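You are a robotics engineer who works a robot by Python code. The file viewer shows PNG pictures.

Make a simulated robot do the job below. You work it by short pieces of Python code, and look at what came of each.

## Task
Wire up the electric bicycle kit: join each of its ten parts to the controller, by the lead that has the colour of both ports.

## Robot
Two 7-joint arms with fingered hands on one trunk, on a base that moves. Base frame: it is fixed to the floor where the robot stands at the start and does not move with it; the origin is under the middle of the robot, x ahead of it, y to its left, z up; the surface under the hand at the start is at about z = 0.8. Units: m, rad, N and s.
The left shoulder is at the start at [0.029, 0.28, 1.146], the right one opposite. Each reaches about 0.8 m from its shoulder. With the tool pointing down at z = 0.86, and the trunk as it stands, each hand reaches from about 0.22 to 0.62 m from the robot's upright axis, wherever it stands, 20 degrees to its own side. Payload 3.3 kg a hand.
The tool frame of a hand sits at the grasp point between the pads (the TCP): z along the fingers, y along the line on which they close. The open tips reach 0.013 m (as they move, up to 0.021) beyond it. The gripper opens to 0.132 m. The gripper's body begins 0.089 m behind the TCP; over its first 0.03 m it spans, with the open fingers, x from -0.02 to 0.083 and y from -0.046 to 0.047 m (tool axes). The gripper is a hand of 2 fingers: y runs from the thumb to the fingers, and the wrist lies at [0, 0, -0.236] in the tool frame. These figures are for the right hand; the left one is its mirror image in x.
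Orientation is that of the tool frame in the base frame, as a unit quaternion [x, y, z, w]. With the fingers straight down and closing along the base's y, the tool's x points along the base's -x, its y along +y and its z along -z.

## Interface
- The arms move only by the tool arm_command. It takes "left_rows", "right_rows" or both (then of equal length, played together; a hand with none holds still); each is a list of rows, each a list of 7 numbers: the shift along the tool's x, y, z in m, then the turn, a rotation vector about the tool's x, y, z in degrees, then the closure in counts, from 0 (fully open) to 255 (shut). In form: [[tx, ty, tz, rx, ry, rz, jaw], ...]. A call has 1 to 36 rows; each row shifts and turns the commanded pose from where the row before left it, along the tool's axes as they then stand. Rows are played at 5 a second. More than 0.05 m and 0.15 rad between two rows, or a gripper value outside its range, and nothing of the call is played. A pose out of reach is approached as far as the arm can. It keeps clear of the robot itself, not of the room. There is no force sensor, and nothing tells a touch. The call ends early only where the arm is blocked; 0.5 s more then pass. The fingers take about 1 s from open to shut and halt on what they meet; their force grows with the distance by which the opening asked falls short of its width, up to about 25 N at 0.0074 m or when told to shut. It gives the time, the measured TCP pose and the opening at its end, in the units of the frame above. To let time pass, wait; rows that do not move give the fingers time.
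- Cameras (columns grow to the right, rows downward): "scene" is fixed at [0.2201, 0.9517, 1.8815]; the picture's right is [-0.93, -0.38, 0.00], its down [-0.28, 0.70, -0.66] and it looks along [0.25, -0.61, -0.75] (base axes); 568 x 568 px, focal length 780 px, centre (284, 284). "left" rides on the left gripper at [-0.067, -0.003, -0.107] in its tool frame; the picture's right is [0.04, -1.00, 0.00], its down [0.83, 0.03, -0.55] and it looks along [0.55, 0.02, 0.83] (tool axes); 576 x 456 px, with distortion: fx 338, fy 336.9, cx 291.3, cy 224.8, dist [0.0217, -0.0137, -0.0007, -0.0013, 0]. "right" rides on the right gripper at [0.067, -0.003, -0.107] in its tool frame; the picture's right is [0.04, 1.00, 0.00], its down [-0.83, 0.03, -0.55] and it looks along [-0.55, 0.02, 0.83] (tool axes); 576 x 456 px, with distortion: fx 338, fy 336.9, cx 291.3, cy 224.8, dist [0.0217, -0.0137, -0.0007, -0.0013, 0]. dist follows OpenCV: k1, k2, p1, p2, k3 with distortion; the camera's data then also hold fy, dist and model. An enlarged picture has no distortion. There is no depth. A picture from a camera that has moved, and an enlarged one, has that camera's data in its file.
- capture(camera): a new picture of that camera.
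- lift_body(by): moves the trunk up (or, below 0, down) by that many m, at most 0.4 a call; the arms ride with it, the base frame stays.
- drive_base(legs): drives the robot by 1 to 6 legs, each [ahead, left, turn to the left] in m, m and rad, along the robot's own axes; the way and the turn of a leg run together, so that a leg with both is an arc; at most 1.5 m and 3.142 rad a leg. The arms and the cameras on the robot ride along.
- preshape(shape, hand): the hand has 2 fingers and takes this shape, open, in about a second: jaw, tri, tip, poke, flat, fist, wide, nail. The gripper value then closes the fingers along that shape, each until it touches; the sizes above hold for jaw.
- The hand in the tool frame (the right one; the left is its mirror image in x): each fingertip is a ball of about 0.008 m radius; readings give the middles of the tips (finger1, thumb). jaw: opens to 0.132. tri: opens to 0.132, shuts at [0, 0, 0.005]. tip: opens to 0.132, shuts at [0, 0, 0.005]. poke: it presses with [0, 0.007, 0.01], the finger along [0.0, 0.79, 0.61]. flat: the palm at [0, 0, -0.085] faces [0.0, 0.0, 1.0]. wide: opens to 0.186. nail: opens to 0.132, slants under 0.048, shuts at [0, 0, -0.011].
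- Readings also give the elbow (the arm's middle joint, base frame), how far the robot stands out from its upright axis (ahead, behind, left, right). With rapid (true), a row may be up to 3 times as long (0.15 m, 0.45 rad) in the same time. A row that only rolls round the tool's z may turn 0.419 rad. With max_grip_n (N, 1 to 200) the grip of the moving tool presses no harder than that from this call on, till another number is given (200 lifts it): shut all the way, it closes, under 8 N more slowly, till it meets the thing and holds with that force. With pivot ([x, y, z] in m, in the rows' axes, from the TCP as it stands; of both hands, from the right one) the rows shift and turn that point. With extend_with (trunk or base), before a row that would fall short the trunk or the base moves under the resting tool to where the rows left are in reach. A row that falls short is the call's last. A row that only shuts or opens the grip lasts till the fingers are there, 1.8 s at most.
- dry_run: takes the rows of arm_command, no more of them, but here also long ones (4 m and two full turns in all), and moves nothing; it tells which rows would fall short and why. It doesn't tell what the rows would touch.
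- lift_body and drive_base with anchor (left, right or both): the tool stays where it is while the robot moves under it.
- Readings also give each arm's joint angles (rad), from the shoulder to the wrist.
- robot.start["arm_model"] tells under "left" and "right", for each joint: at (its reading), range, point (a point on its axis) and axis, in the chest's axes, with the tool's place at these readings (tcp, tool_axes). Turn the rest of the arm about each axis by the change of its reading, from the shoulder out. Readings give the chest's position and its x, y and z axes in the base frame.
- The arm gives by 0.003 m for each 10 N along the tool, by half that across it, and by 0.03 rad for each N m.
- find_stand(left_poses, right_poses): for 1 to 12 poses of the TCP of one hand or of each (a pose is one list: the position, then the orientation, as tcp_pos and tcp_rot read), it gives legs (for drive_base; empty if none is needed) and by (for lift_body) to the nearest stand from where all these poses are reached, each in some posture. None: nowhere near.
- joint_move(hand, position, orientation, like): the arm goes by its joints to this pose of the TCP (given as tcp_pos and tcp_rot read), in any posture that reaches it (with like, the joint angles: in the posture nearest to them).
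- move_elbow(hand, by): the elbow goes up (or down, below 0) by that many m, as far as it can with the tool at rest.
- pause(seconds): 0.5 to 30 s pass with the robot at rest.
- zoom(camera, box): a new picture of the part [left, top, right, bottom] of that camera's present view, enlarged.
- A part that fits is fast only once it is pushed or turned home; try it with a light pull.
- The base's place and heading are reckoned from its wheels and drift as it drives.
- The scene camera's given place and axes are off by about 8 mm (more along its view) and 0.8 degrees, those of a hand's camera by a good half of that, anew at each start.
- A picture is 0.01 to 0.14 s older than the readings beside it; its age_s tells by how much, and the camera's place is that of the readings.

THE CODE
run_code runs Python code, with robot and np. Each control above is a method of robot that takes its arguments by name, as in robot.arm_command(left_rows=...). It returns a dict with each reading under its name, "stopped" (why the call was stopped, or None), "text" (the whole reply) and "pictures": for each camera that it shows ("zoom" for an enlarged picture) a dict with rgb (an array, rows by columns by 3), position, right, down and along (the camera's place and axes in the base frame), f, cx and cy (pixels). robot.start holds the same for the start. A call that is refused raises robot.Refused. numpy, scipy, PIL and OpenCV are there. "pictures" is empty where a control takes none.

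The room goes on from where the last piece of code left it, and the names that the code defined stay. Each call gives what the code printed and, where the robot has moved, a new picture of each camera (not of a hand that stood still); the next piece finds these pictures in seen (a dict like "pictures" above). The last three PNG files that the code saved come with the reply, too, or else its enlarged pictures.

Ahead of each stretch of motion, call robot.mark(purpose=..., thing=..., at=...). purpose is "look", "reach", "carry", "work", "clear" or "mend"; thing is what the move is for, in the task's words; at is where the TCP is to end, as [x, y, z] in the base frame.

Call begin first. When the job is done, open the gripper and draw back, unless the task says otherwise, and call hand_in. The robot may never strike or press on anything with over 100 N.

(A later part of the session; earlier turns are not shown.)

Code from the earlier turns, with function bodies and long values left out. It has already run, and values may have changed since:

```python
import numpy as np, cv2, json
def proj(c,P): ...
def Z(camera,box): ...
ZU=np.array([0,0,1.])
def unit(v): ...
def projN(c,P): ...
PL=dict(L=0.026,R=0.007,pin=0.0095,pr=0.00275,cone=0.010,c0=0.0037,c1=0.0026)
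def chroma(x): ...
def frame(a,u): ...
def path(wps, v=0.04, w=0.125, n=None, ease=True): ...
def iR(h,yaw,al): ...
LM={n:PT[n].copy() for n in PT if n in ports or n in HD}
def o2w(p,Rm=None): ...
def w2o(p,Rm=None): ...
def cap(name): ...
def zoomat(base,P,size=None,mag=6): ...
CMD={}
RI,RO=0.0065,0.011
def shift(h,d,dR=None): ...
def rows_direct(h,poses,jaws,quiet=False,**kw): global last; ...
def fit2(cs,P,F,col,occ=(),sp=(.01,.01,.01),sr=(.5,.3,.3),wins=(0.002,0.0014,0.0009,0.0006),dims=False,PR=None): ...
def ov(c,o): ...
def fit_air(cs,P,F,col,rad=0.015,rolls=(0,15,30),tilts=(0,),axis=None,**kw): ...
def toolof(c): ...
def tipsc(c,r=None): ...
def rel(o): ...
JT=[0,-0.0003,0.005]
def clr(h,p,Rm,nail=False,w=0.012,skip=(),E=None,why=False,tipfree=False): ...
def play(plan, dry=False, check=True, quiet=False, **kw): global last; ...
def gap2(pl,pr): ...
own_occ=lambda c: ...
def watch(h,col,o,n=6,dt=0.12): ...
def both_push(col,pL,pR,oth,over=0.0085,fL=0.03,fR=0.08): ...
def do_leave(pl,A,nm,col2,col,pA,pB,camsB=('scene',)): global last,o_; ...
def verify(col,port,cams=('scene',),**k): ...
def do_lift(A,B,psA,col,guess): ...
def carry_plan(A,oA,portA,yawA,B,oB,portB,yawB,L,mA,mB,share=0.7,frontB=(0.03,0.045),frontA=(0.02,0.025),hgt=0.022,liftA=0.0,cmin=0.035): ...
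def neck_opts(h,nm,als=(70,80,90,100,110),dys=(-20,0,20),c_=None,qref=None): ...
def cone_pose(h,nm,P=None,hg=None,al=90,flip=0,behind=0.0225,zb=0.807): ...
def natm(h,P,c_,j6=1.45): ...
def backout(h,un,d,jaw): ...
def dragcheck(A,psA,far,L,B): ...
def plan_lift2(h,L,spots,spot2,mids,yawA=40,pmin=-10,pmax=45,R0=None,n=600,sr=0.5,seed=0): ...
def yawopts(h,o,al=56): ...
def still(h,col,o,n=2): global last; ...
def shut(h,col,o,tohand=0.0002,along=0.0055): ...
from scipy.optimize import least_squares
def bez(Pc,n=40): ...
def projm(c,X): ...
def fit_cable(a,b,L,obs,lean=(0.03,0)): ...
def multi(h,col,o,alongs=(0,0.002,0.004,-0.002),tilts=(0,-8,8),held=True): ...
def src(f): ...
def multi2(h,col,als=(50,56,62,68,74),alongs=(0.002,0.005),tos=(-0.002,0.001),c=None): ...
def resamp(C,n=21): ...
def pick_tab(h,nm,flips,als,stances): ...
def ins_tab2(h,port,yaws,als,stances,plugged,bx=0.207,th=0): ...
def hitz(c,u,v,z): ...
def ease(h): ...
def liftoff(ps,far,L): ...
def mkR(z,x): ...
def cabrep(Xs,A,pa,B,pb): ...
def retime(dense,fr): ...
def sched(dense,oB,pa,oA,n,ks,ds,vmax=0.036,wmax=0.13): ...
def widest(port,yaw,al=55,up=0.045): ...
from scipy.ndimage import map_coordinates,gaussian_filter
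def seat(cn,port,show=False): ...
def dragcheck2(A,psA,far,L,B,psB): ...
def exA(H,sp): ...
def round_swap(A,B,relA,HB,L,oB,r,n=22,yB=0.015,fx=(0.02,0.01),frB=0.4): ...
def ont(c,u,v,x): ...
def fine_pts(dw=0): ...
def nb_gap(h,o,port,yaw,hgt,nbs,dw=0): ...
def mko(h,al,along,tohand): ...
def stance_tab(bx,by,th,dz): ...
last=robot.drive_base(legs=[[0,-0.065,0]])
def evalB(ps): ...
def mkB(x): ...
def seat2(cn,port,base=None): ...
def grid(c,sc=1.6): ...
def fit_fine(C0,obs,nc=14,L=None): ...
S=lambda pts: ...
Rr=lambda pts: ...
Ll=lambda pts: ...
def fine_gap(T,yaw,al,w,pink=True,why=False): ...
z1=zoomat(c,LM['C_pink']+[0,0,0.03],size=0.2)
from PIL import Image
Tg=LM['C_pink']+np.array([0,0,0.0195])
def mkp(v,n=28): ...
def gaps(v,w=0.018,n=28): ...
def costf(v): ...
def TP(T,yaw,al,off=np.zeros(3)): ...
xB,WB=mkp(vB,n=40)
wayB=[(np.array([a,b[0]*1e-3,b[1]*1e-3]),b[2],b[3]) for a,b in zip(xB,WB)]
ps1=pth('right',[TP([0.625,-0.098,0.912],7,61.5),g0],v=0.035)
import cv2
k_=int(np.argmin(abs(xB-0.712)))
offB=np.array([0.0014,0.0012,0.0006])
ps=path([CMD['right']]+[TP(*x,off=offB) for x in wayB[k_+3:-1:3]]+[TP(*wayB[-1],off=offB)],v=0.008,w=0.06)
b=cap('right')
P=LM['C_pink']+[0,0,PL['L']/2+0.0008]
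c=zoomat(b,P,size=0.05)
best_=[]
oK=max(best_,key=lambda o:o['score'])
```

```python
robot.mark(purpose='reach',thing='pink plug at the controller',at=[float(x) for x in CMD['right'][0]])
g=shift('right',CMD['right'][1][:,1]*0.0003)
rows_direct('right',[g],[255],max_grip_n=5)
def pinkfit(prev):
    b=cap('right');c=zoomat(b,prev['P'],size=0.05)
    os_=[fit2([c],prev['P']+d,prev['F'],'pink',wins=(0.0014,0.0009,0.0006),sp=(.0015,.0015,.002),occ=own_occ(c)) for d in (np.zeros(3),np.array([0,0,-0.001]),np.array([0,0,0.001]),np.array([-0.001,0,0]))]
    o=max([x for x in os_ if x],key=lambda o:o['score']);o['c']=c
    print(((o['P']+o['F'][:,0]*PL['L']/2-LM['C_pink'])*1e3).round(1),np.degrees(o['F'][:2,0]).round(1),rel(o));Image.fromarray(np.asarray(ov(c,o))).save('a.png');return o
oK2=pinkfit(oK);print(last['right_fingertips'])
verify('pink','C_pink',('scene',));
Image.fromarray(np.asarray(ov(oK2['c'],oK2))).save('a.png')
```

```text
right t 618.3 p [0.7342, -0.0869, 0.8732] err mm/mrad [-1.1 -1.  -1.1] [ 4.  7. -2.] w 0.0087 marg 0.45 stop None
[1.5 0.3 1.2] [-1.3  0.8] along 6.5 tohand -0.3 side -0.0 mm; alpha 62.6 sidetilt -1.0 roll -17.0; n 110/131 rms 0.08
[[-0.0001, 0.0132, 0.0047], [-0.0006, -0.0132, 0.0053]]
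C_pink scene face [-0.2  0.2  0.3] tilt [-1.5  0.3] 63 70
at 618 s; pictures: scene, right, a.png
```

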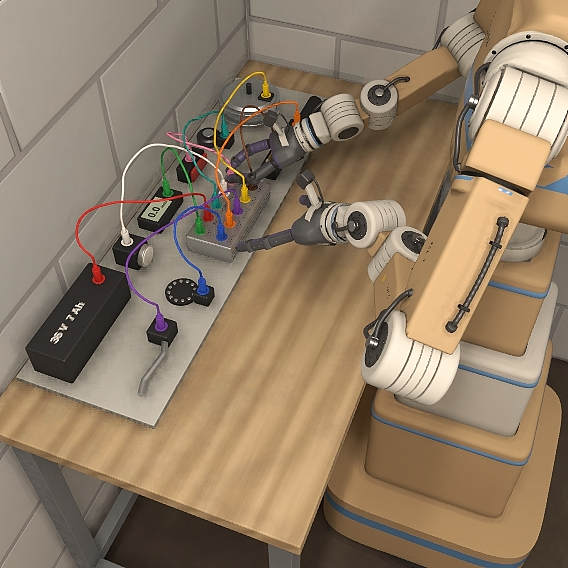

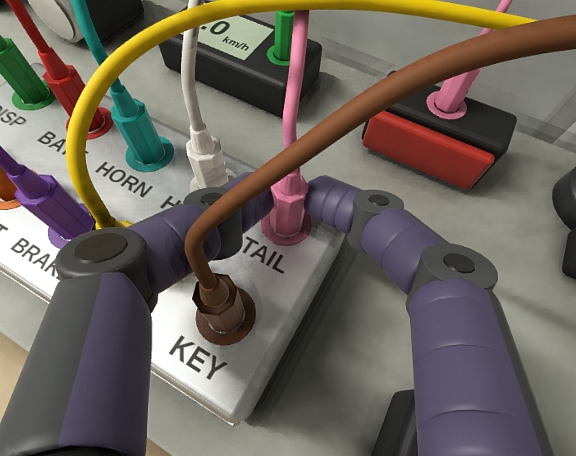

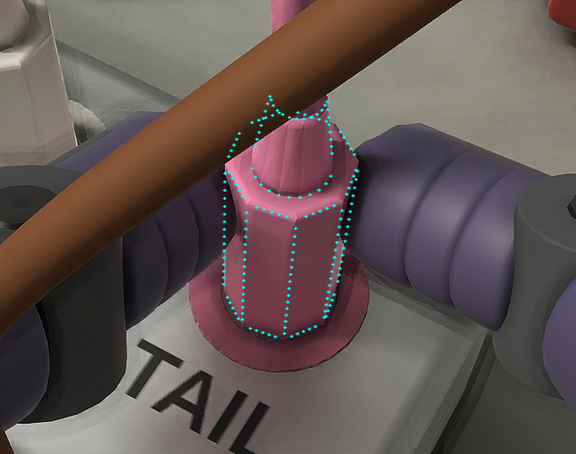

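```python
for dz in (0,-0.003,-0.005): print(fine_gap(Tg+[0,0,dz],28,62,0.009,pink=False,why=True))
robot.mark(purpose='work',thing='pink plug into the controller port',at=[float(x) for x in CMD['right'][0]+[0,0,-0.001]])
z0=last['right_tcp_pos'][2];base0=CMD['right']
ps=[shift('right',[0,0,d]) for d in (0,-0.002,-0.0045,-0.007,-0.0085)]
rows_direct('right',ps,255,max_grip_n=25)
print('dz',last['right_tcp_pos'][2]-z0,last['right_fingertips'])
oK3=pinkfit(oK2)
verify('pink','C_pink',('scene',));
Image.fromarray(np.asarray(ov(oK3['c'],oK3))).save('a.png')
```

```text
{'cable': np.float64(5.2), 'brown': np.float64(3.3), 'yellow': np.float64(7.6), 'white': np.float64(11.1), 'purple': np.float64(39.5), 'Pbrown': np.float64(40.3), 'key': np.float64(28.0)}
{'cable': np.float64(5.5), 'brown': np.float64(2.6), 'yellow': np.float64(6.2), 'white': np.float64(11.1), 'purple': np.float64(38.5), 'Pbrown': np.float64(38.6), 'key': np.float64(25.2)}
{'cable': np.float64(5.4), 'brown': np.float64(1.7), 'yellow': np.float64(5.3), 'white': np.float64(11.1), 'purple': np.float64(37.8), 'Pbrown': np.float64(37.5), 'key': np.float64(23.3)}
right t 619.5 p [0.7351, -0.0855, 0.8733] err mm/mrad [-0.2  0.4  7.5] [ 7. -3. -4.] w 0.0091 marg 0.43 stop None
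dz 9.999999999998899e-05 [[0.0007, 0.0117, 0.0045], [-0.0004, -0.0093, 0.0042]]
[0.9 0.8 1.2] [-0.9  1.1] along 4.8 tohand 0.8 side 0.7 mm; alpha 62.7 sidetilt -1.0 roll -8.1; n 96/108 rms 0.06
C_pink scene face [-0.4 -0.6  0.7] tilt [-0.7 -2. ] 66 70
at 620 s; pictures: scene, a.png
```

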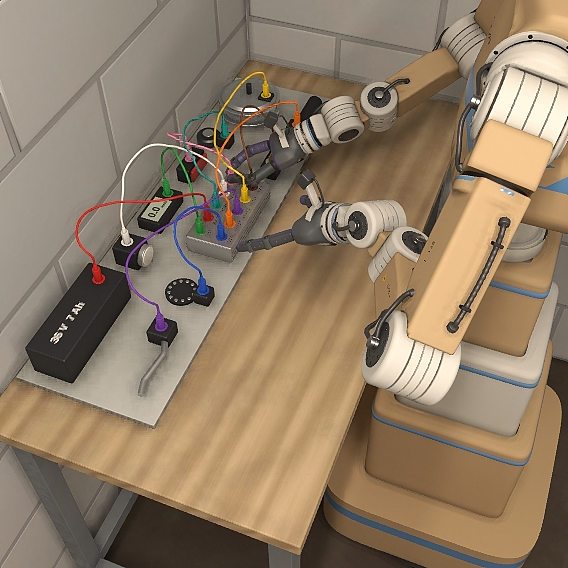

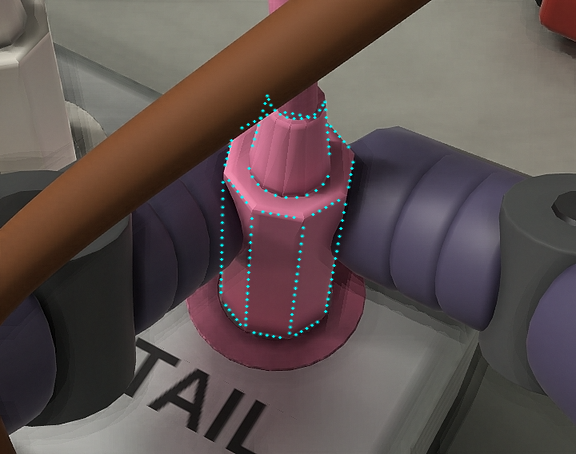

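```python
for cn,port in (('right','C_pink'),('right','C_brown'),('scene','C_pink'),('left','C_pink')):
    try: x=seat2(cn,port)
    except Exception as e: print(cn,port,'ERR',e)
b=cap('right');c1=zoomat(b,LM['C_pink']+[0,0,0.004],size=0.028);c2=zoomat(b,LM['C_brown']+[0,0,0.004],size=0.028)
Image.fromarray(np.hstack([c1['rgb'],c2['rgb']])).save('a.png')
```

```text
at 620 s; pictures: a.png
```

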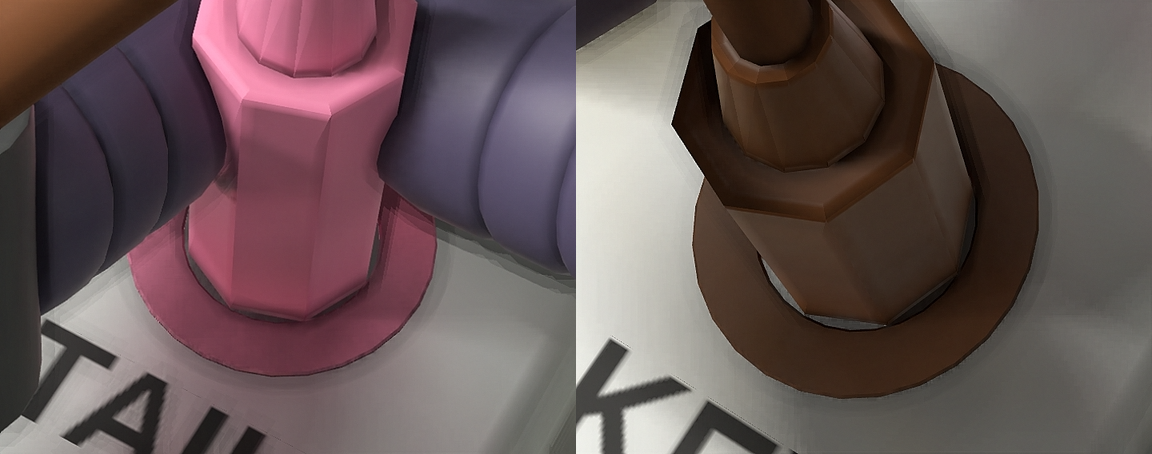

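```python
def seatp(cn,port):
    x=seat2(cn,port)
    if x: print(cn,port,'height %.2f side %.2f (e_z %.2f) n %d ring %d'%(x['he']/x['e'][2]*1e3,x['hs']*1e3,x['e'][2],x['n'],x['nr']))
    else: print(cn,port,None)
    return x
xs2=[seatp(cn,port) for cn,port in (('right','C_pink'),('right','C_brown'),('right','C_teal'),('scene','C_pink'),('scene','C_teal'),('left','C_pink'),('left','C_white'))]
c=zoomat(cap('scene'),LM['C_pink']+[0,0,0.012]);Image.fromarray(c['rgb']).save('a.png')
c=zoomat(cap('left'),LM['C_pink']+[0,0,0.012]);Image.fromarray(c['rgb']).save('b.png')
```

```text
right C_pink height -0.09 side 0.18 (e_z 0.49) n 98 ring 59
right C_brown height 0.15 side -0.01 (e_z 0.28) n 86 ring 70
right C_teal height -0.38 side 0.01 (e_z 0.70) n 111 ring 70
scene C_pink height 1.49 side 0.86 (e_z 0.75) n 69 ring 42
scene C_teal height -0.45 side 0.43 (e_z 0.73) n 117 ring 56
left C_pink height 0.15 side -0.57 (e_z 0.79) n 51 ring 40
left C_white height 0.44 side 0.27 (e_z 0.77) n 89 ring 55
at 620 s; pictures: a.png, b.png
```

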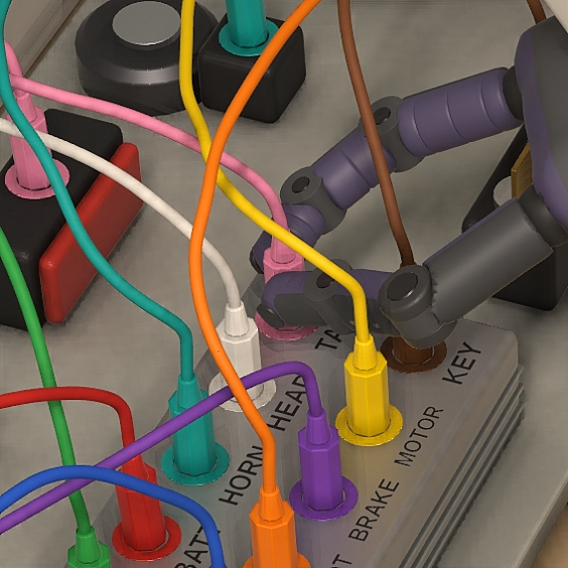

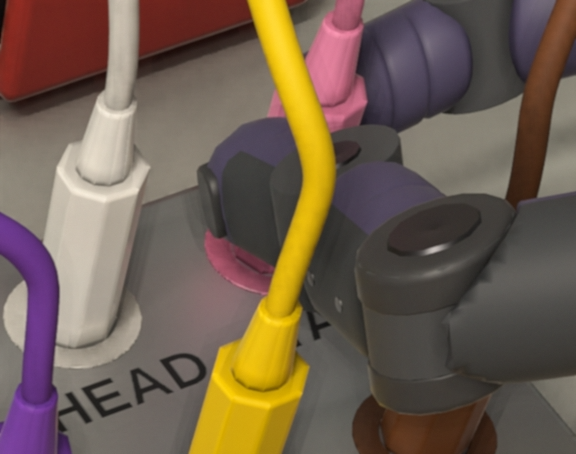

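```python
z2=zoomat(cap('scene'),LM['C_pink']+[0,0,0.03],size=0.2)
u,v=proj(z1,LM['C_pink']+[0,0,0.027]);u,v=int(u),int(v)
A=[cv2.resize(z['rgb'][v-45:v+75,u-45:u+45],None,fx=6,fy=6,interpolation=cv2.INTER_CUBIC) for z in (z1,z2)]
im=np.hstack(A)
for y in range(0,720,60): im[y,::4]=(0,255,0)
Image.fromarray(im).save('a.png')
print('px per mm of height (x6):',(np.array(proj(z1,LM['C_pink']+[0,0,0.026]))-np.array(proj(z1,LM['C_pink']+[0,0,0.027])))*6)
```

```text
px per mm of height (x6): [ 1.0007654  13.06358127]
at 620 s; pictures: a.png
```

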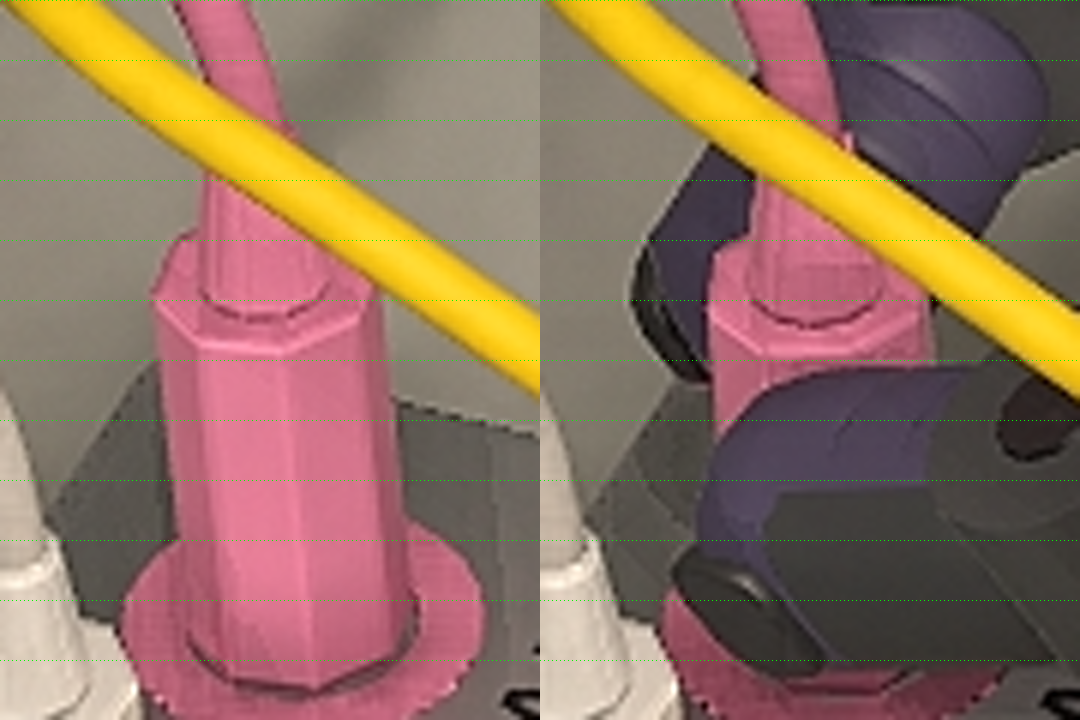

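```python
def hring(o,port):
    c=o['c'];face=o['P']+o['F'][:,0]*PL['L']/2;C=hitz(c,*proj(c,face),LM[port][2]+0.001);img=gaussian_filter(c['rgb'].astype(float),(1,1,0));toc=np.arctan2(*(c['p']-C)[1::-1])
    for win in(0.002,0.0008):
        pts=[]
        for th in toc+np.radians(np.linspace(-85,85,70)):
            rs=RO+np.linspace(-win,win,41);U=projN(c,C+np.outer(rs,[np.cos(th),np.sin(th),0]));v=np.stack([map_coordinates(img[:,:,i],[U[:,1],U[:,0]],order=1) for i in range(3)],1);v=chroma(v)
            g=np.linalg.norm(np.gradient(v,axis=0),axis=1);j=g[3:-3].argmax()+3;w=g[j-3:j+4]**2+1e-12;r=rs[j-3:j+4]@w/w.sum();pts.append(C[:2]+r*np.array([np.cos(th),np.sin(th)]))
        pts=np.array(pts);s_=least_squares(lambda x:np.r_[(np.linalg.norm(pts-x[:2],axis=1)-x[2])*1e3,(x[2]-RO)*3e3],np.r_[C[:2],RO],loss='cauchy',f_scale=0.1,x_scale=1e-3);C=np.r_[s_.x[:2],C[2]]
    d=unit(face-c['p']);sd=unit(np.cross(d,ZU));e=np.cross(sd,d)
    print('height %.2f side %.2f ring n %d R %.2f'%((face-C)@e/e[2]*1e3,(face-C)@sd*1e3,(np.abs(s_.fun)<0.2).sum(),s_.x[2]*1e3))
    u,v=proj(c,C);u,v=int(u),int(v);return cv2.resize(c['rgb'][v-60:v+100,u-100:u+100],None,fx=2,fy=2,interpolation=cv2.INTER_CUBIC)
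ims=[hring(o,'C_pink') for o in (oK,oK2,oK3)]
Image.fromarray(np.hstack(ims)).save('a.png')
```

```text
height 0.25 side 0.26 ring n 70 R 10.71
height 0.19 side 0.19 ring n 70 R 10.71
height -0.16 side 0.19 ring n 68 R 10.72
at 620 s; pictures: a.png
```

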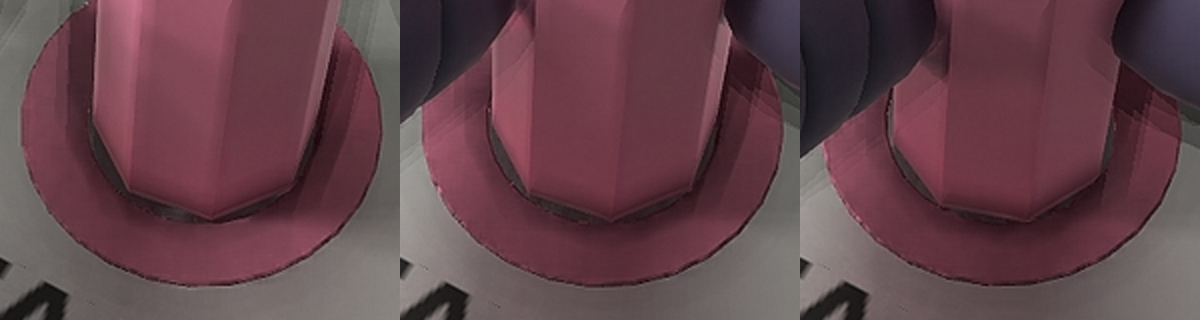

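```python
Rm=CMD['right'][1];f_=unit(Rm[:,2]*[1,1,0]);r_=Rm[:,1]
ps=[shift('right',f_*0.001+r_*0.0006+[0,0,-0.0005]),shift('right',f_*0.002+r_*0.0012+[0,0,-0.001])]
rows_direct('right',ps,255,max_grip_n=25)
print(last['right_fingertips'])
oK4=pinkfit(oK3)
ims=[hring(o,'C_pink') for o in (oK,oK3,oK4)]
z3=zoomat(cap('scene'),LM['C_pink']+[0,0,0.03],size=0.2)
u,v=proj(z1,LM['C_pink']+[0,0,0.027]);u,v=int(u),int(v)
im=np.hstack([cv2.resize(z['rgb'][v-25:v+80,u-32:u+42],None,fx=6,fy=6,interpolation=cv2.INTER_CUBIC) for z in (z1,z2,z3)])
for y in range(0,630,60): im[y,::4]=(0,255,0)
Image.fromarray(im).save('b.png');Image.fromarray(np.hstack(ims)).save('c.png')
```

```text
right t 620.4 p [0.7362, -0.0849, 0.8707] err mm/mrad [-1.5  1.2  5.9] [  5. -12.   1.] w 0.0095 marg 0.43 stop None
[[0.0007, 0.0117, 0.0045], [-0.0001, -0.01, 0.0023]]
[ 0.  -0.4  0.7] [-1.8  0.2] along 4.4 tohand 1.6 side 0.5 mm; alpha 64.1 sidetilt -1.1 roll -8.1; n 102/115 rms 0.07
height 0.25 side 0.26 ring n 70 R 10.71
height -0.16 side 0.19 ring n 68 R 10.72
height 0.07 side 0.17 ring n 69 R 10.67
at 620 s; pictures: scene, a.png, b.png, c.png
```

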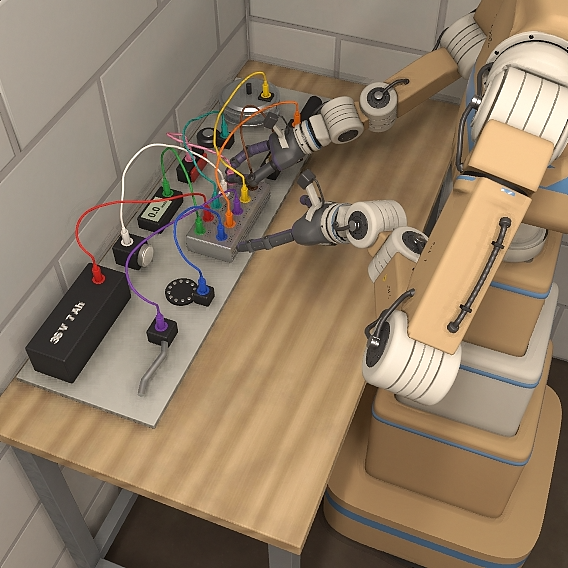

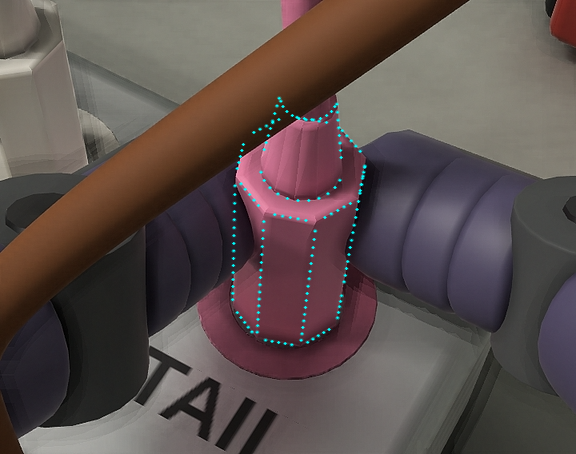

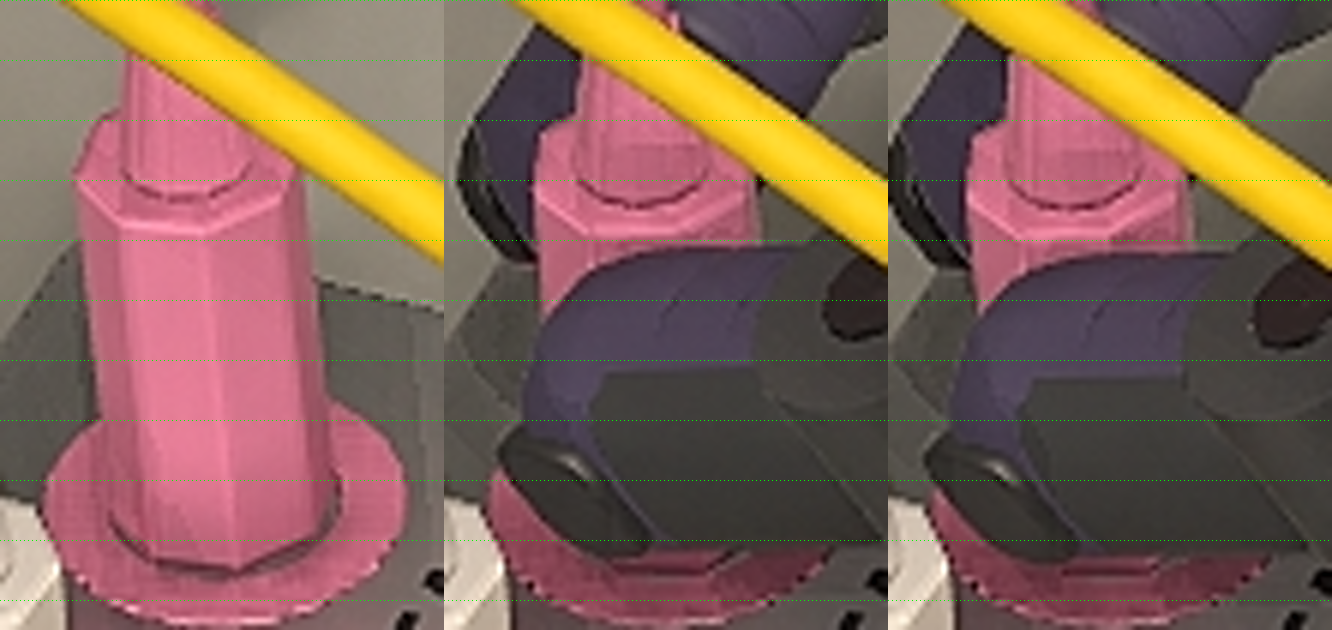

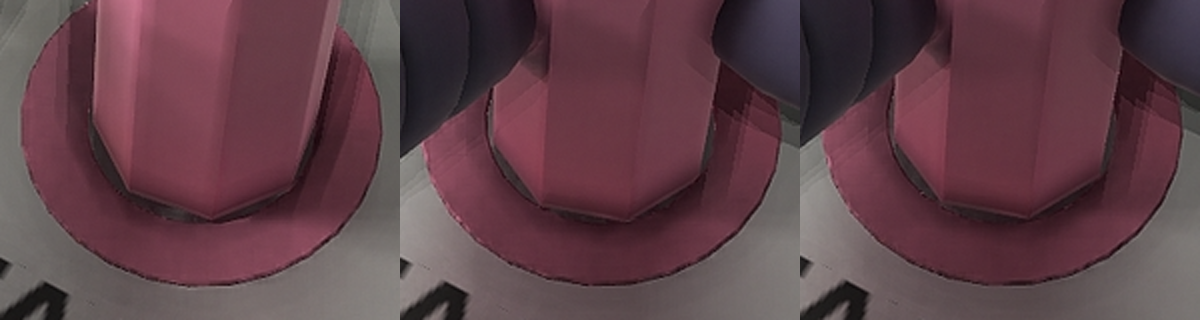

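```python
for dz in (-0.003,-0.005): print(fine_gap(Tg+[0,0,dz],28,62,0.020,pink=False,why=True))
robot.mark(purpose='clear',thing='pink plug at the controller',at=[0.585,-0.16,0.975])
g1=shift('right',-f_*0.0007-r_*0.0005+[0,0,0.003]);g2=shift('right',-f_*0.0012-r_*0.0008+[0,0,0.0055])
rows_direct('right',[g1,g2,g2],[255,255,213],max_grip_n=25)
b=cap('right');print((tipsc(b).mean(0)-Tg).round(4),last['right_fingertips'])
oK5=pinkfit(oK4)
ims=[hring(o,'C_pink') for o in (oK,oK4,oK5)]
z4=zoomat(cap('scene'),LM['C_pink']+[0,0,0.03],size=0.2)
im=np.hstack([cv2.resize(z['rgb'][v-25:v+80,u-32:u+42],None,fx=6,fy=6,interpolation=cv2.INTER_CUBIC) for z in (z1,z3,z4)])
for y in range(0,630,60): im[y,::4]=(0,255,0)
Image.fromarray(im).save('b.png');Image.fromarray(np.hstack(ims)).save('c.png')
```

```text
{'cable': np.float64(4.7), 'brown': np.float64(4.4), 'yellow': np.float64(3.3), 'white': np.float64(7.2), 'purple': np.float64(36.5), 'Pbrown': np.float64(38.6), 'key': np.float64(25.0)}
{'cable': np.float64(4.7), 'brown': np.float64(4.2), 'yellow': np.float64(2.5), 'white': np.float64(7.2), 'purple': np.float64(35.9), 'Pbrown': np.float64(37.5), 'key': np.float64(23.2)}
right t 622.1 p [0.735, -0.0858, 0.8698] err mm/mrad [-1.2  0.1 -0.5] [-3.  1.  0.] w 0.0219 marg 0.43 stop None
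[ 0.0014 -0.0003 -0.0023] [[0.0005, 0.0189, 0.0058], [0.0008, -0.0189, 0.0049]]
[ 0.5 -0.   1.8] [-1.4  0.1] along 2.6 tohand 0.3 side -0.5 mm; alpha 63.0 sidetilt -0.8 roll -7.8; n 114/144 rms 0.09
height 0.25 side 0.26 ring n 70 R 10.71
height 0.07 side 0.17 ring n 69 R 10.67
height 0.12 side 0.13 ring n 70 R 10.77
at 622 s; pictures: scene, right, a.png, b.png, c.png
```

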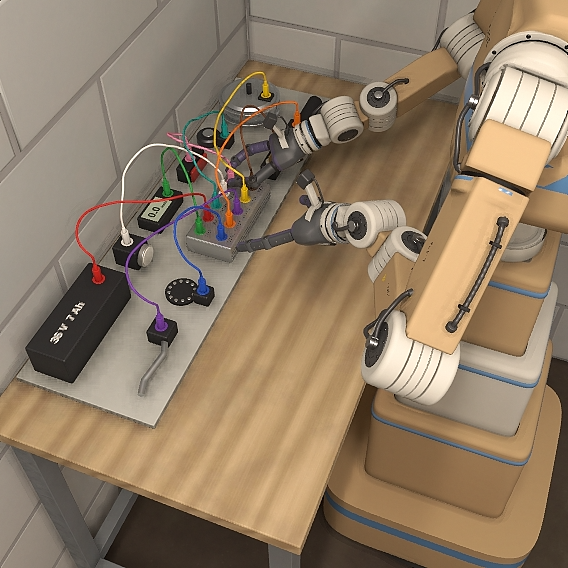

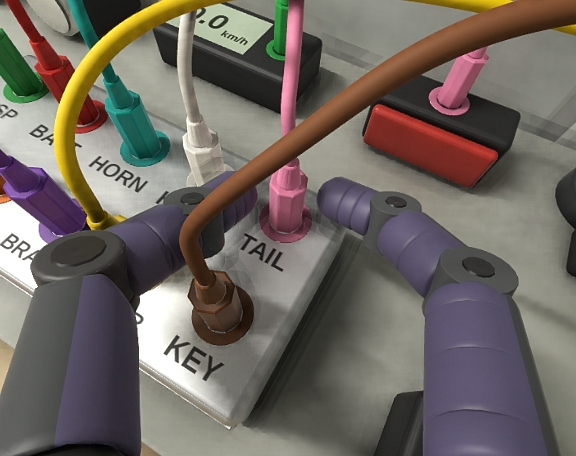

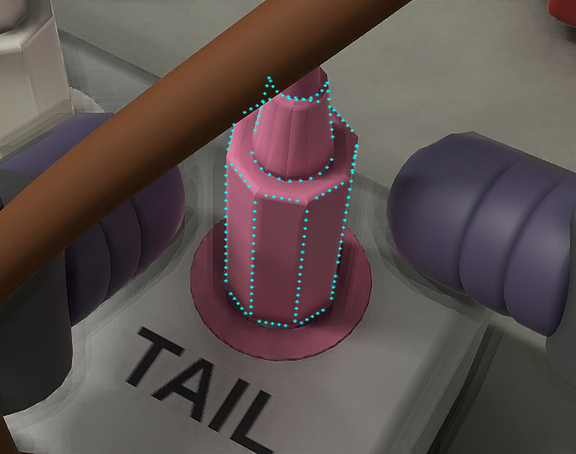

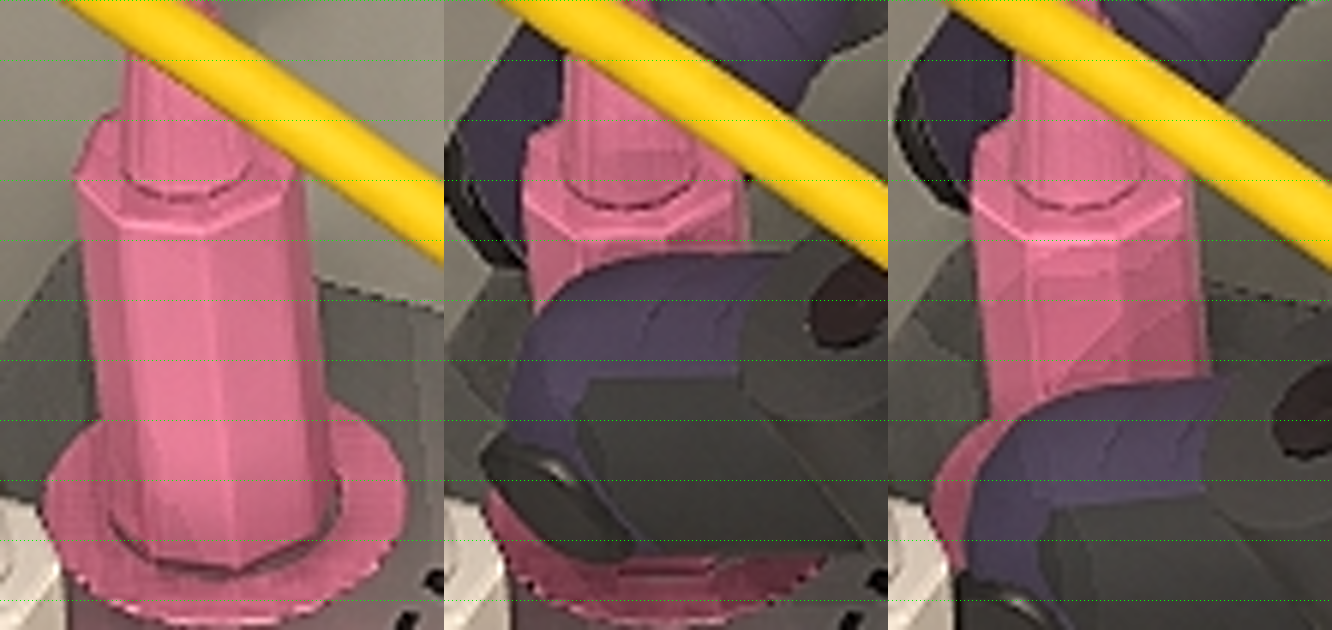

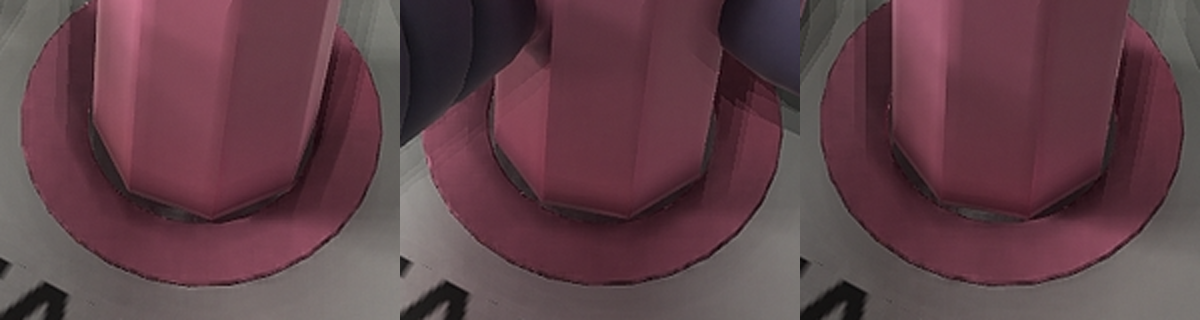

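```python
def ringC(c,C):
    img=gaussian_filter(c['rgb'].astype(float),(1,1,0));toc=np.arctan2(*(c['p']-C)[1::-1])
    for win in(0.002,0.0008):
        pts=[]
        for th in toc+np.radians(np.linspace(-100,100,70)):
            rs=RO+np.linspace(-win,win,41);U=projN(c,C+np.outer(rs,[np.cos(th),np.sin(th),0]));v=np.stack([map_coordinates(img[:,:,i],[U[:,1],U[:,0]],order=1) for i in range(3)],1);v=chroma(v)
            g=np.linalg.norm(np.gradient(v,axis=0),axis=1);j=g[3:-3].argmax()+3;w=g[j-3:j+4]**2+1e-12;r=rs[j-3:j+4]@w/w.sum();pts.append(C[:2]+r*np.array([np.cos(th),np.sin(th)]))
        pts=np.array(pts);s_=least_squares(lambda x:np.r_[(np.linalg.norm(pts-x[:2],axis=1)-x[2])*1e3,(x[2]-RO)*3e3],np.r_[C[:2],RO],loss='cauchy',f_scale=0.1,x_scale=1e-3);C=np.r_[s_.x[:2],C[2]]
    return C,int((np.abs(s_.fun)<0.2).sum())
def obs(cn,port,base):
    col=port[2:];P=LM[port]+[0,0,PL['L']/2];c=zoomat(base,P,size=0.055)
    if c is None: return None
    os_=[]
    for d in ([0,0,0],[0.001,0,0],[0,0.001,0],[0,-0.001,0],[-0.001,0,0]):
        try: os_.append(fit_air([c],P+d,frame(-ZU,c['p']-P),col,rad=0,rolls=(0,15,30),sp=(.002,.002,.002),occ=own_occ(c) if cn!='scene' else ()))
        except Exception: pass
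    if not os_: return None
    o=max(os_,key=lambda o:o['score']);face=o['P']+o['F'][:,0]*PL['L']/2;top=o['P']-o['F'][:,0]*PL['L']/2
    C,nr=ringC(c,hitz(c,*proj(c,face),LM[port][2]))
    return dict(c=c,o=o,face=face,top=top,C=C,nr=nr)
B3={cn:cap(cn) for cn in ('scene','left','right')};OB={}
for port in ('C_pink','C_white','C_teal','C_brown'):
    for cn in B3:
        x=obs(cn,port,B3[cn]);OB[port,cn]=x
        if x:
            out=[]
            for P,Q in ((x['face'],LM[port]),(x['top'],LM[port]+[0,0,PL['L']])):
                d=unit(P-x['c']['p']);sd=unit(np.cross(d,ZU));e=np.cross(sd,d);out+=[(P-Q)@e,(P-Q)@sd]
            print(port,cn,'face e,s / top e,s',np.round(np.array(out)*1e3,2),'ring',((x['C']-LM[port])[:2]*1e3).round(2),x['nr'],'n',x['o']['n'],x['o']['N'],'e',e.round(2),'sd',sd.round(2))
Image.fromarray(np.hstack([cv2.resize(np.asarray(ov(OB['C_pink',cn]['c'],OB['C_pink',cn]['o'])),(500,450)) for cn in B3 if OB['C_pink',cn]])).save('a.png')
```

```text
C_pink scene face e,s / top e,s [ 1.27  0.08  0.19 -0.54] ring [ 0.89 -1.69] 29 n 84 96 e [ 0.3  -0.58  0.76] sd [-0.89 -0.45  0.  ]
C_pink left face e,s / top e,s [ 0.02 -0.75  0.07 -0.67] ring [0.69 1.94] 20 n 65 86 e [ 0.42 -0.38  0.82] sd [-0.68 -0.74  0.  ]
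C_pink right face e,s / top e,s [1.3  0.26 1.86 0.55] ring [1.36 0.55] 70 n 121 144 e [0.73 0.36 0.58] sd [ 0.45 -0.89  0.  ]
C_white scene face e,s / top e,s [-0.5   0.06 -0.22  0.02] ring [0.2  0.28] 40 n 92 107 e [ 0.31 -0.59  0.75] sd [-0.89 -0.47  0.  ]
C_white left face e,s / top e,s [ 0.16 -0.31 -0.41 -0.59] ring [0.03 0.75] 59 n 98 135 e [ 0.48 -0.36  0.8 ] sd [-0.6 -0.8  0. ]
C_white right face e,s / top e,s [1.31 0.36 1.58 0.29] ring [0.57 0.41] 29 n 90 114 e [0.49 0.54 0.69] sd [ 0.74 -0.67  0.  ]
C_teal scene face e,s / top e,s [-0.3   0.29 -0.18  0.11] ring [ 0.3  -0.07] 58 n 116 128 e [ 0.32 -0.59  0.74] sd [-0.88 -0.48  0.  ]
C_teal left face e,s / top e,s [-0.02 -0.44 -0.37 -0.27] ring [0.26 0.7 ] 42 n 89 130 e [ 0.54 -0.32  0.78] sd [-0.51 -0.86  0.  ]
C_teal right face e,s / top e,s [1.35 0.28 1.63 0.34] ring [1.41 1.83] 70 n 116 160 e [0.31 0.54 0.78] sd [ 0.86 -0.5   0.  ]
C_brown scene face e,s / top e,s [-0.04  0.02  0.1  -0.15] ring [ 0.47 -0.93] 38 n 41 44 e [ 0.28 -0.6   0.75] sd [-0.91 -0.42  0.  ]
C_brown left face e,s / top e,s [-0.45 -0.59 -0.2  -0.72] ring [0.14 0.78] 58 n 22 33 e [ 0.4  -0.46  0.79] sd [-0.75 -0.66  0.  ]
C_brown right face e,s / top e,s [1.23 0.41 0.8  0.45] ring [0.63 0.61] 70 n 104 149 e [0.44 0.83 0.34] sd [ 0.88 -0.47  0.  ]
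at 622 s; pictures: a.png
```

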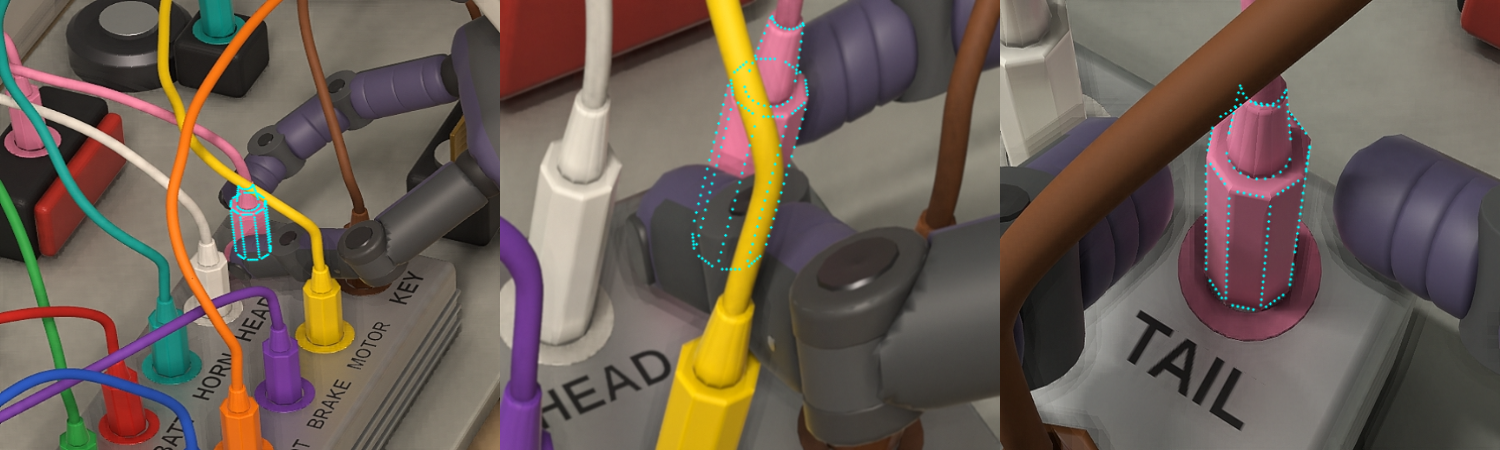

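```python
print([float(round(fine_gap(*x,0.0215,pink=False)*1e3,1)) for x in wayB[::2]])
offO=np.array([0.0002,0.0006,0.0012])
back_=[TP(*x,off=offO) for x in wayB[-3::-3]]
psA=path([CMD['right']]+back_,v=0.014,w=0.07)
gE=(np.array([0.585,-0.16,0.975]),ps1[0][1]);gE=(gE[0],w2o(np.zeros(3),iR('right',5,60))[1])
ps=path([CMD['right']]+back_+[TP([0.625,-0.098,0.912],7,61.5),gE],v=0.02,w=0.07)
# slow through the gap, quicker once clear
inner=[x for x in path([CMD['right']]+back_+[TP([0.625,-0.098,0.912],7,61.5),gE],v=0.013,w=0.06) if x[0][0]>0.652]
outer=path([inner[-1],TP([0.625,-0.098,0.912],7,61.5),gE],v=0.034,w=0.12)
ps=inner+outer;jaws=[213]*len(inner)+[213]+list(np.linspace(190,0,len(outer)-1).round())
for (p,Rm),j in zip(ps,jaws):
    pw,Rw=o2w(p,Rm);T=pw+Rw@JT;zt=Rw[:,2];yaw=np.degrees(np.arctan2(zt[1],zt[0]));al=np.degrees(np.arccos(-zt[2]));w_=0.132*(1-j/255)
    print((T*1e3).round(1),round(yaw,1),round(al,1),j,round(fine_gap(T,yaw,al,0.0215)*1e3,1) if j==213 else clr('right',pw,Rw,w=w_,why=True))
print(gap2([CMD['left']],ps),play({'right':(ps,jaws)},dry=True))
```

```text
[23.8, 20.8, 17.9, 14.9, 12.1, 9.8, 8.2, 7.5, 7.1, 6.4, 6.4, 6.2, 5.6, 4.7, 4.3, 4.9, 4.2, 4.3, 4.2, 3.7]
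[739.4 -85.  872.5] 27.4 61.6 213 3.4
[731.8 -85.1 882.1] 24.8 60.2 213 2.3
[721.9 -85.1 885.6] 21.6 60.6 213 4.3
[712.2 -85.3 886.8] 18.7 62.4 213 4.7
[704.8 -85.  889. ] 15.3 62.3 213 5.6
[696.9 -84.5 891.4] 11.9 62.1 213 6.2
[684.2 -84.9 893.3] 9.5 62.0 213 9.6
[671.4 -86.4 894.4] 8.1 62.0 213 18.8
[658.8 -88.8 895.8] 7.7 62.0 213 29.8
[648.4 -90.3 899.5] 7.5 61.8 213 40.4
[624.8 -98.1 912.2] 7.0 61.5 190.0 (65.8, 'ctl')
[ 608.2 -112.6  929.5] 6.4 61.0 142.0 (87.3, 'cab_brown')
[ 597.  -131.   947.2] 5.8 60.6 95.0 (100.0, 'cab_orange')
[ 591.5 -151.7  965.3] 5.2 60.2 48.0 (97.2, 'cab_orange')
[ 591.1 -160.3  972.5] 5.0 60.0 0.0 (94.9, 'cab_orange')
15 rows; ok
118 True
at 622 s; pictures: scene
```

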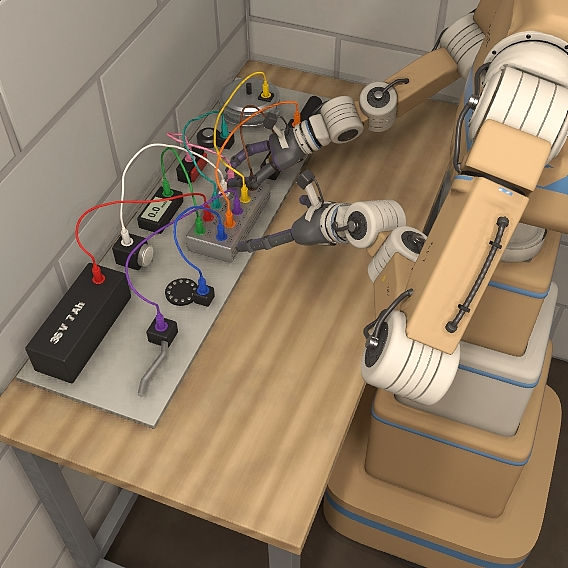

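```python
robot.mark(purpose='clear',thing='pink plug at the controller',at=[0.585,-0.16,0.975])
play({'right':(ps,jaws)},max_grip_n=25)
print(sorted(LM))
for port in sorted(LM):
    if port[:2] in('C_','P_'):
        try: verify(port[2:],port,('scene',))
        except Exception as e: print(port,'ERR',e)
c=cap('scene');Image.fromarray(zoomat(c,LM['C_white']+[-0.02,0.02,0.02],size=0.22)['rgb']).save('a.png')
Image.fromarray(zoomat(cap('right'),LM['C_white']+[-0.02,0,0.02],size=0.14)['rgb']).save('b.png')
Image.fromarray(Z('scene',[0,40,400,440])['rgb']).save('c.png')
```

```text
right t 625.5 p [0.5837, -0.1618, 0.9753] err mm/mrad [-1.3 -1.8  0.3] [ 6. -3.  4.] w 0.1216 marg 0.25 stop None
['C_blue', 'C_brown', 'C_green', 'C_orange', 'C_pink', 'C_purple', 'C_red', 'C_teal', 'C_white', 'C_yellow', 'P_blue', 'P_brown', 'P_green', 'P_orange', 'P_pink', 'P_purple', 'P_red', 'P_teal', 'P_white', 'P_yellow', 'blueF', 'blueN', 'brownL', 'brownR', 'greenL', 'greenR', 'orangeL', 'orangeR', 'pinkL', 'pinkR', 'purpleL', 'purpleR', 'redL', 'redR', 'tealL', 'tealR', 'tmp', 'whiteL', 'whiteR', 'yellowL', 'yellowR']
C_blue scene face [ 0.1 -0.3 -0.2] tilt [-0.3 -2. ] 125 137
C_brown scene face [ 0.1  0.1 -0.2] tilt [-0.5  1. ] 122 138
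C_green scene face [ 0.2  0.1 -0.2] tilt [-0.2  0.2] 116 133
C_orange scene face [-0.2 -0.1 -0.2] tilt [-0.2  0. ] 145 158
C_pink scene face [ 0.4 -0.3  0.3] tilt [ 0.3 -1.9] 127 135
C_purple scene face [ 0.   0.2 -0.3] tilt [-0.6  0.5] 113 134
C_red scene face [ 0.4 -0.1 -0.1] tilt [-2. -2.] 79 98
C_teal scene face [-0.3 -0.  -0.3] tilt [-0.5  0.2] 114 128
C_white scene face [ 0.3  0.  -0.1] tilt [ 0.8 -0.2] 95 108
C_yellow scene face [-0.3  0.3 -0.1] tilt [-0.6  1.3] 144 156
P_blue scene face [ 0.3 -0.1  0.2] tilt [ 0.1 -0.9] 133 151
P_brown scene face [ 0.2 -0.1  0.4] tilt [-2.6 -0.9] 120 128
P_green scene face [-0.   0.9  0.8] tilt [-3.9  2. ] 132 152
P_orange scene face [ 0.1 -0.5  0.2] tilt [ 0.3 -1.5] 161 167
P_pink scene face [ 0.2 -0.2  0.4] tilt [-2.  -2.3] 94 98
P_purple scene face [-0.5  0.4 -0. ] tilt [-0.5  1.1] 137 153
P_red scene face [-0.4  0.4  0.1] tilt [-0.5  0.6] 135 156
P_teal scene face [0.8 0.4 0.2] tilt [-1.2  0.2] 134 148
P_white scene face [-0.   0.2  0.6] tilt [-1.4 -1.1] 139 152
P_yellow scene face [ 0.1 -0.1  0.3] tilt [-1.1 -0.2] 135 150
at 626 s; pictures: scene, right, a.png, b.png, c.png
```

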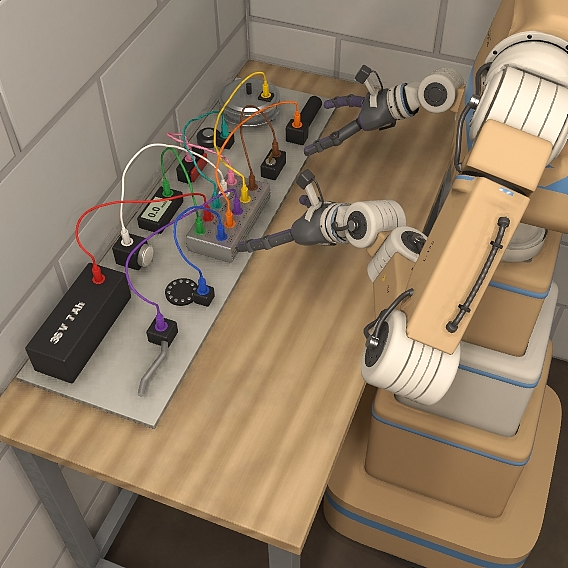

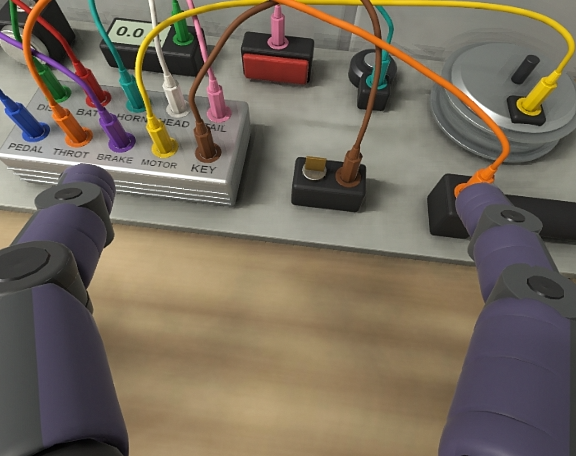

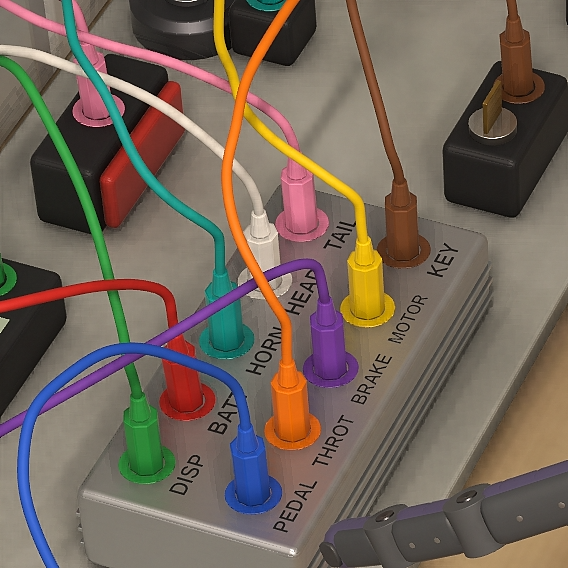

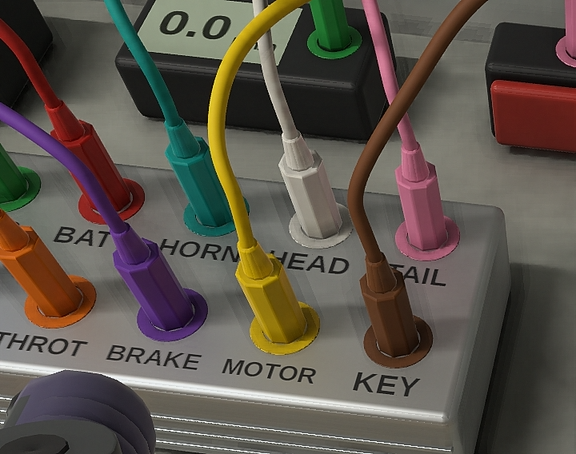

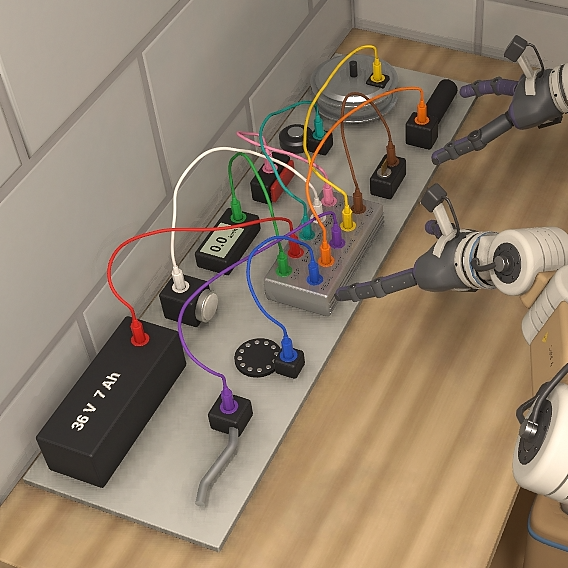

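```python
B3={cn:cap(cn) for cn in ('scene','left','right')};OB={}
for port in ('C_pink','C_white','C_teal','C_brown','C_yellow','C_purple','C_green'):
    A=[];yf=[];yt=[];txt=''
    for cn in B3:
        try: x=obs(cn,port,B3[cn])
        except Exception: x=None
        OB[port,cn]=x
        if x and x['nr']>=35 and x['o']['n']>=60:
            d=unit(x['face']-x['c']['p']);sd=unit(np.cross(d,ZU));e=np.cross(sd,d);df=x['face']-x['C']
            d2=unit(x['top']-x['c']['p']);sd2=unit(np.cross(d2,ZU));e2=np.cross(sd2,d2);dt=x['top']-x['C']-[0,0,PL['L']]
            A+=[e,sd];yf+=[df@e,df@sd];yt+=[dt@e2,dt@sd2];txt+=' %s(%.2f %.2f | %.2f %.2f; %d %d)'%(cn,df@e*1e3,df@sd*1e3,dt@e2*1e3,dt@sd2*1e3,x['o']['n'],x['nr'])
    if len(A)>=4: print(port,'face',(np.linalg.lstsq(np.array(A),np.array(yf),rcond=None)[0]*1e3).round(2),'top',(np.linalg.lstsq(np.array(A),np.array(yt),rcond=None)[0]*1e3).round(2),txt)
    else: print(port,txt)
rows_=[]
for cn in B3:
    r=[]
    for port in ('C_pink','C_teal','C_brown','C_yellow'):
        c=zoomat(B3[cn],LM[port]+[0,0,0.003]);u,v=proj(c,LM[port]+[0,0,0.003]);k=int(c['f']/((LM[port]-c['p'])@c['M'][2])*0.014)
        r.append(cv2.resize(cv2.getRectSubPix(c['rgb'],(2*k,2*k),(float(u),float(v))),(320,320),interpolation=cv2.INTER_CUBIC))
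    rows_.append(np.hstack(r))
Image.fromarray(np.vstack(rows_)).save('a.png')
```

```text
C_pink face [ 0.21 -0.22  0.42] top [ 0.58 -0.15 -0.  ]  scene(0.59 -0.11 | 0.09 -0.40; 133 41) left(0.45 0.02 | 0.36 -0.22; 98 53) right(0.38 0.26 | 0.48 0.41; 121 70)
C_white face [-0.23 -0.22 -0.07] top [-0.21  0.01 -0.01]  scene(-0.59 0.54 | -0.29 0.46; 95 40) left(0.46 0.25 | -0.12 -0.01; 89 59) right(-0.24 0.19 | 0.10 0.10; 128 56)
C_teal face [ 0.14 -0.46 -0.31] top [-0.22 -0.21 -0.16]  scene(-0.16 0.25 | -0.26 0.31; 112 59) left(0.16 0.30 | -0.29 0.47; 93 45) right(-0.23 0.58 | -0.02 0.18; 95 49)
C_brown face [ 0.23 -0.01 -0.35] top [ 0.33 -0.04 -0.08]  scene(-0.20 -0.52 | 0.11 -0.56; 126 56) left(-0.11 0.13 | 0.07 0.04; 96 59) right(-0.10 0.00 | 0.13 0.09; 107 70)
C_yellow face [-0.13 -0.2   0.16] top [-0.17 -0.04  0.12]  scene(0.35 0.20 | 0.15 0.23; 147 51) left(0.02 0.18 | -0.10 0.09; 106 60) right(-0.07 0.10 | -0.00 -0.01; 114 70)
C_purple face [ 0.   -0.11 -0.01] top [0.07 0.14 0.11]  scene(-0.25 0.14 | -0.05 -0.02; 116 54) left(0.40 0.08 | 0.06 -0.20; 127 61) right(-0.10 0.05 | 0.23 0.01; 112 70)
C_green face [ 0.01  0.13 -0.25] top [0.   0.37 0.01]  scene(-0.28 -0.06 | -0.17 -0.12; 115 58) left(-0.08 -0.14 | -0.20 -0.45; 83 56) right(-0.22 -0.13 | 0.25 -0.13; 81 53)
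at 626 s; pictures: a.png
```

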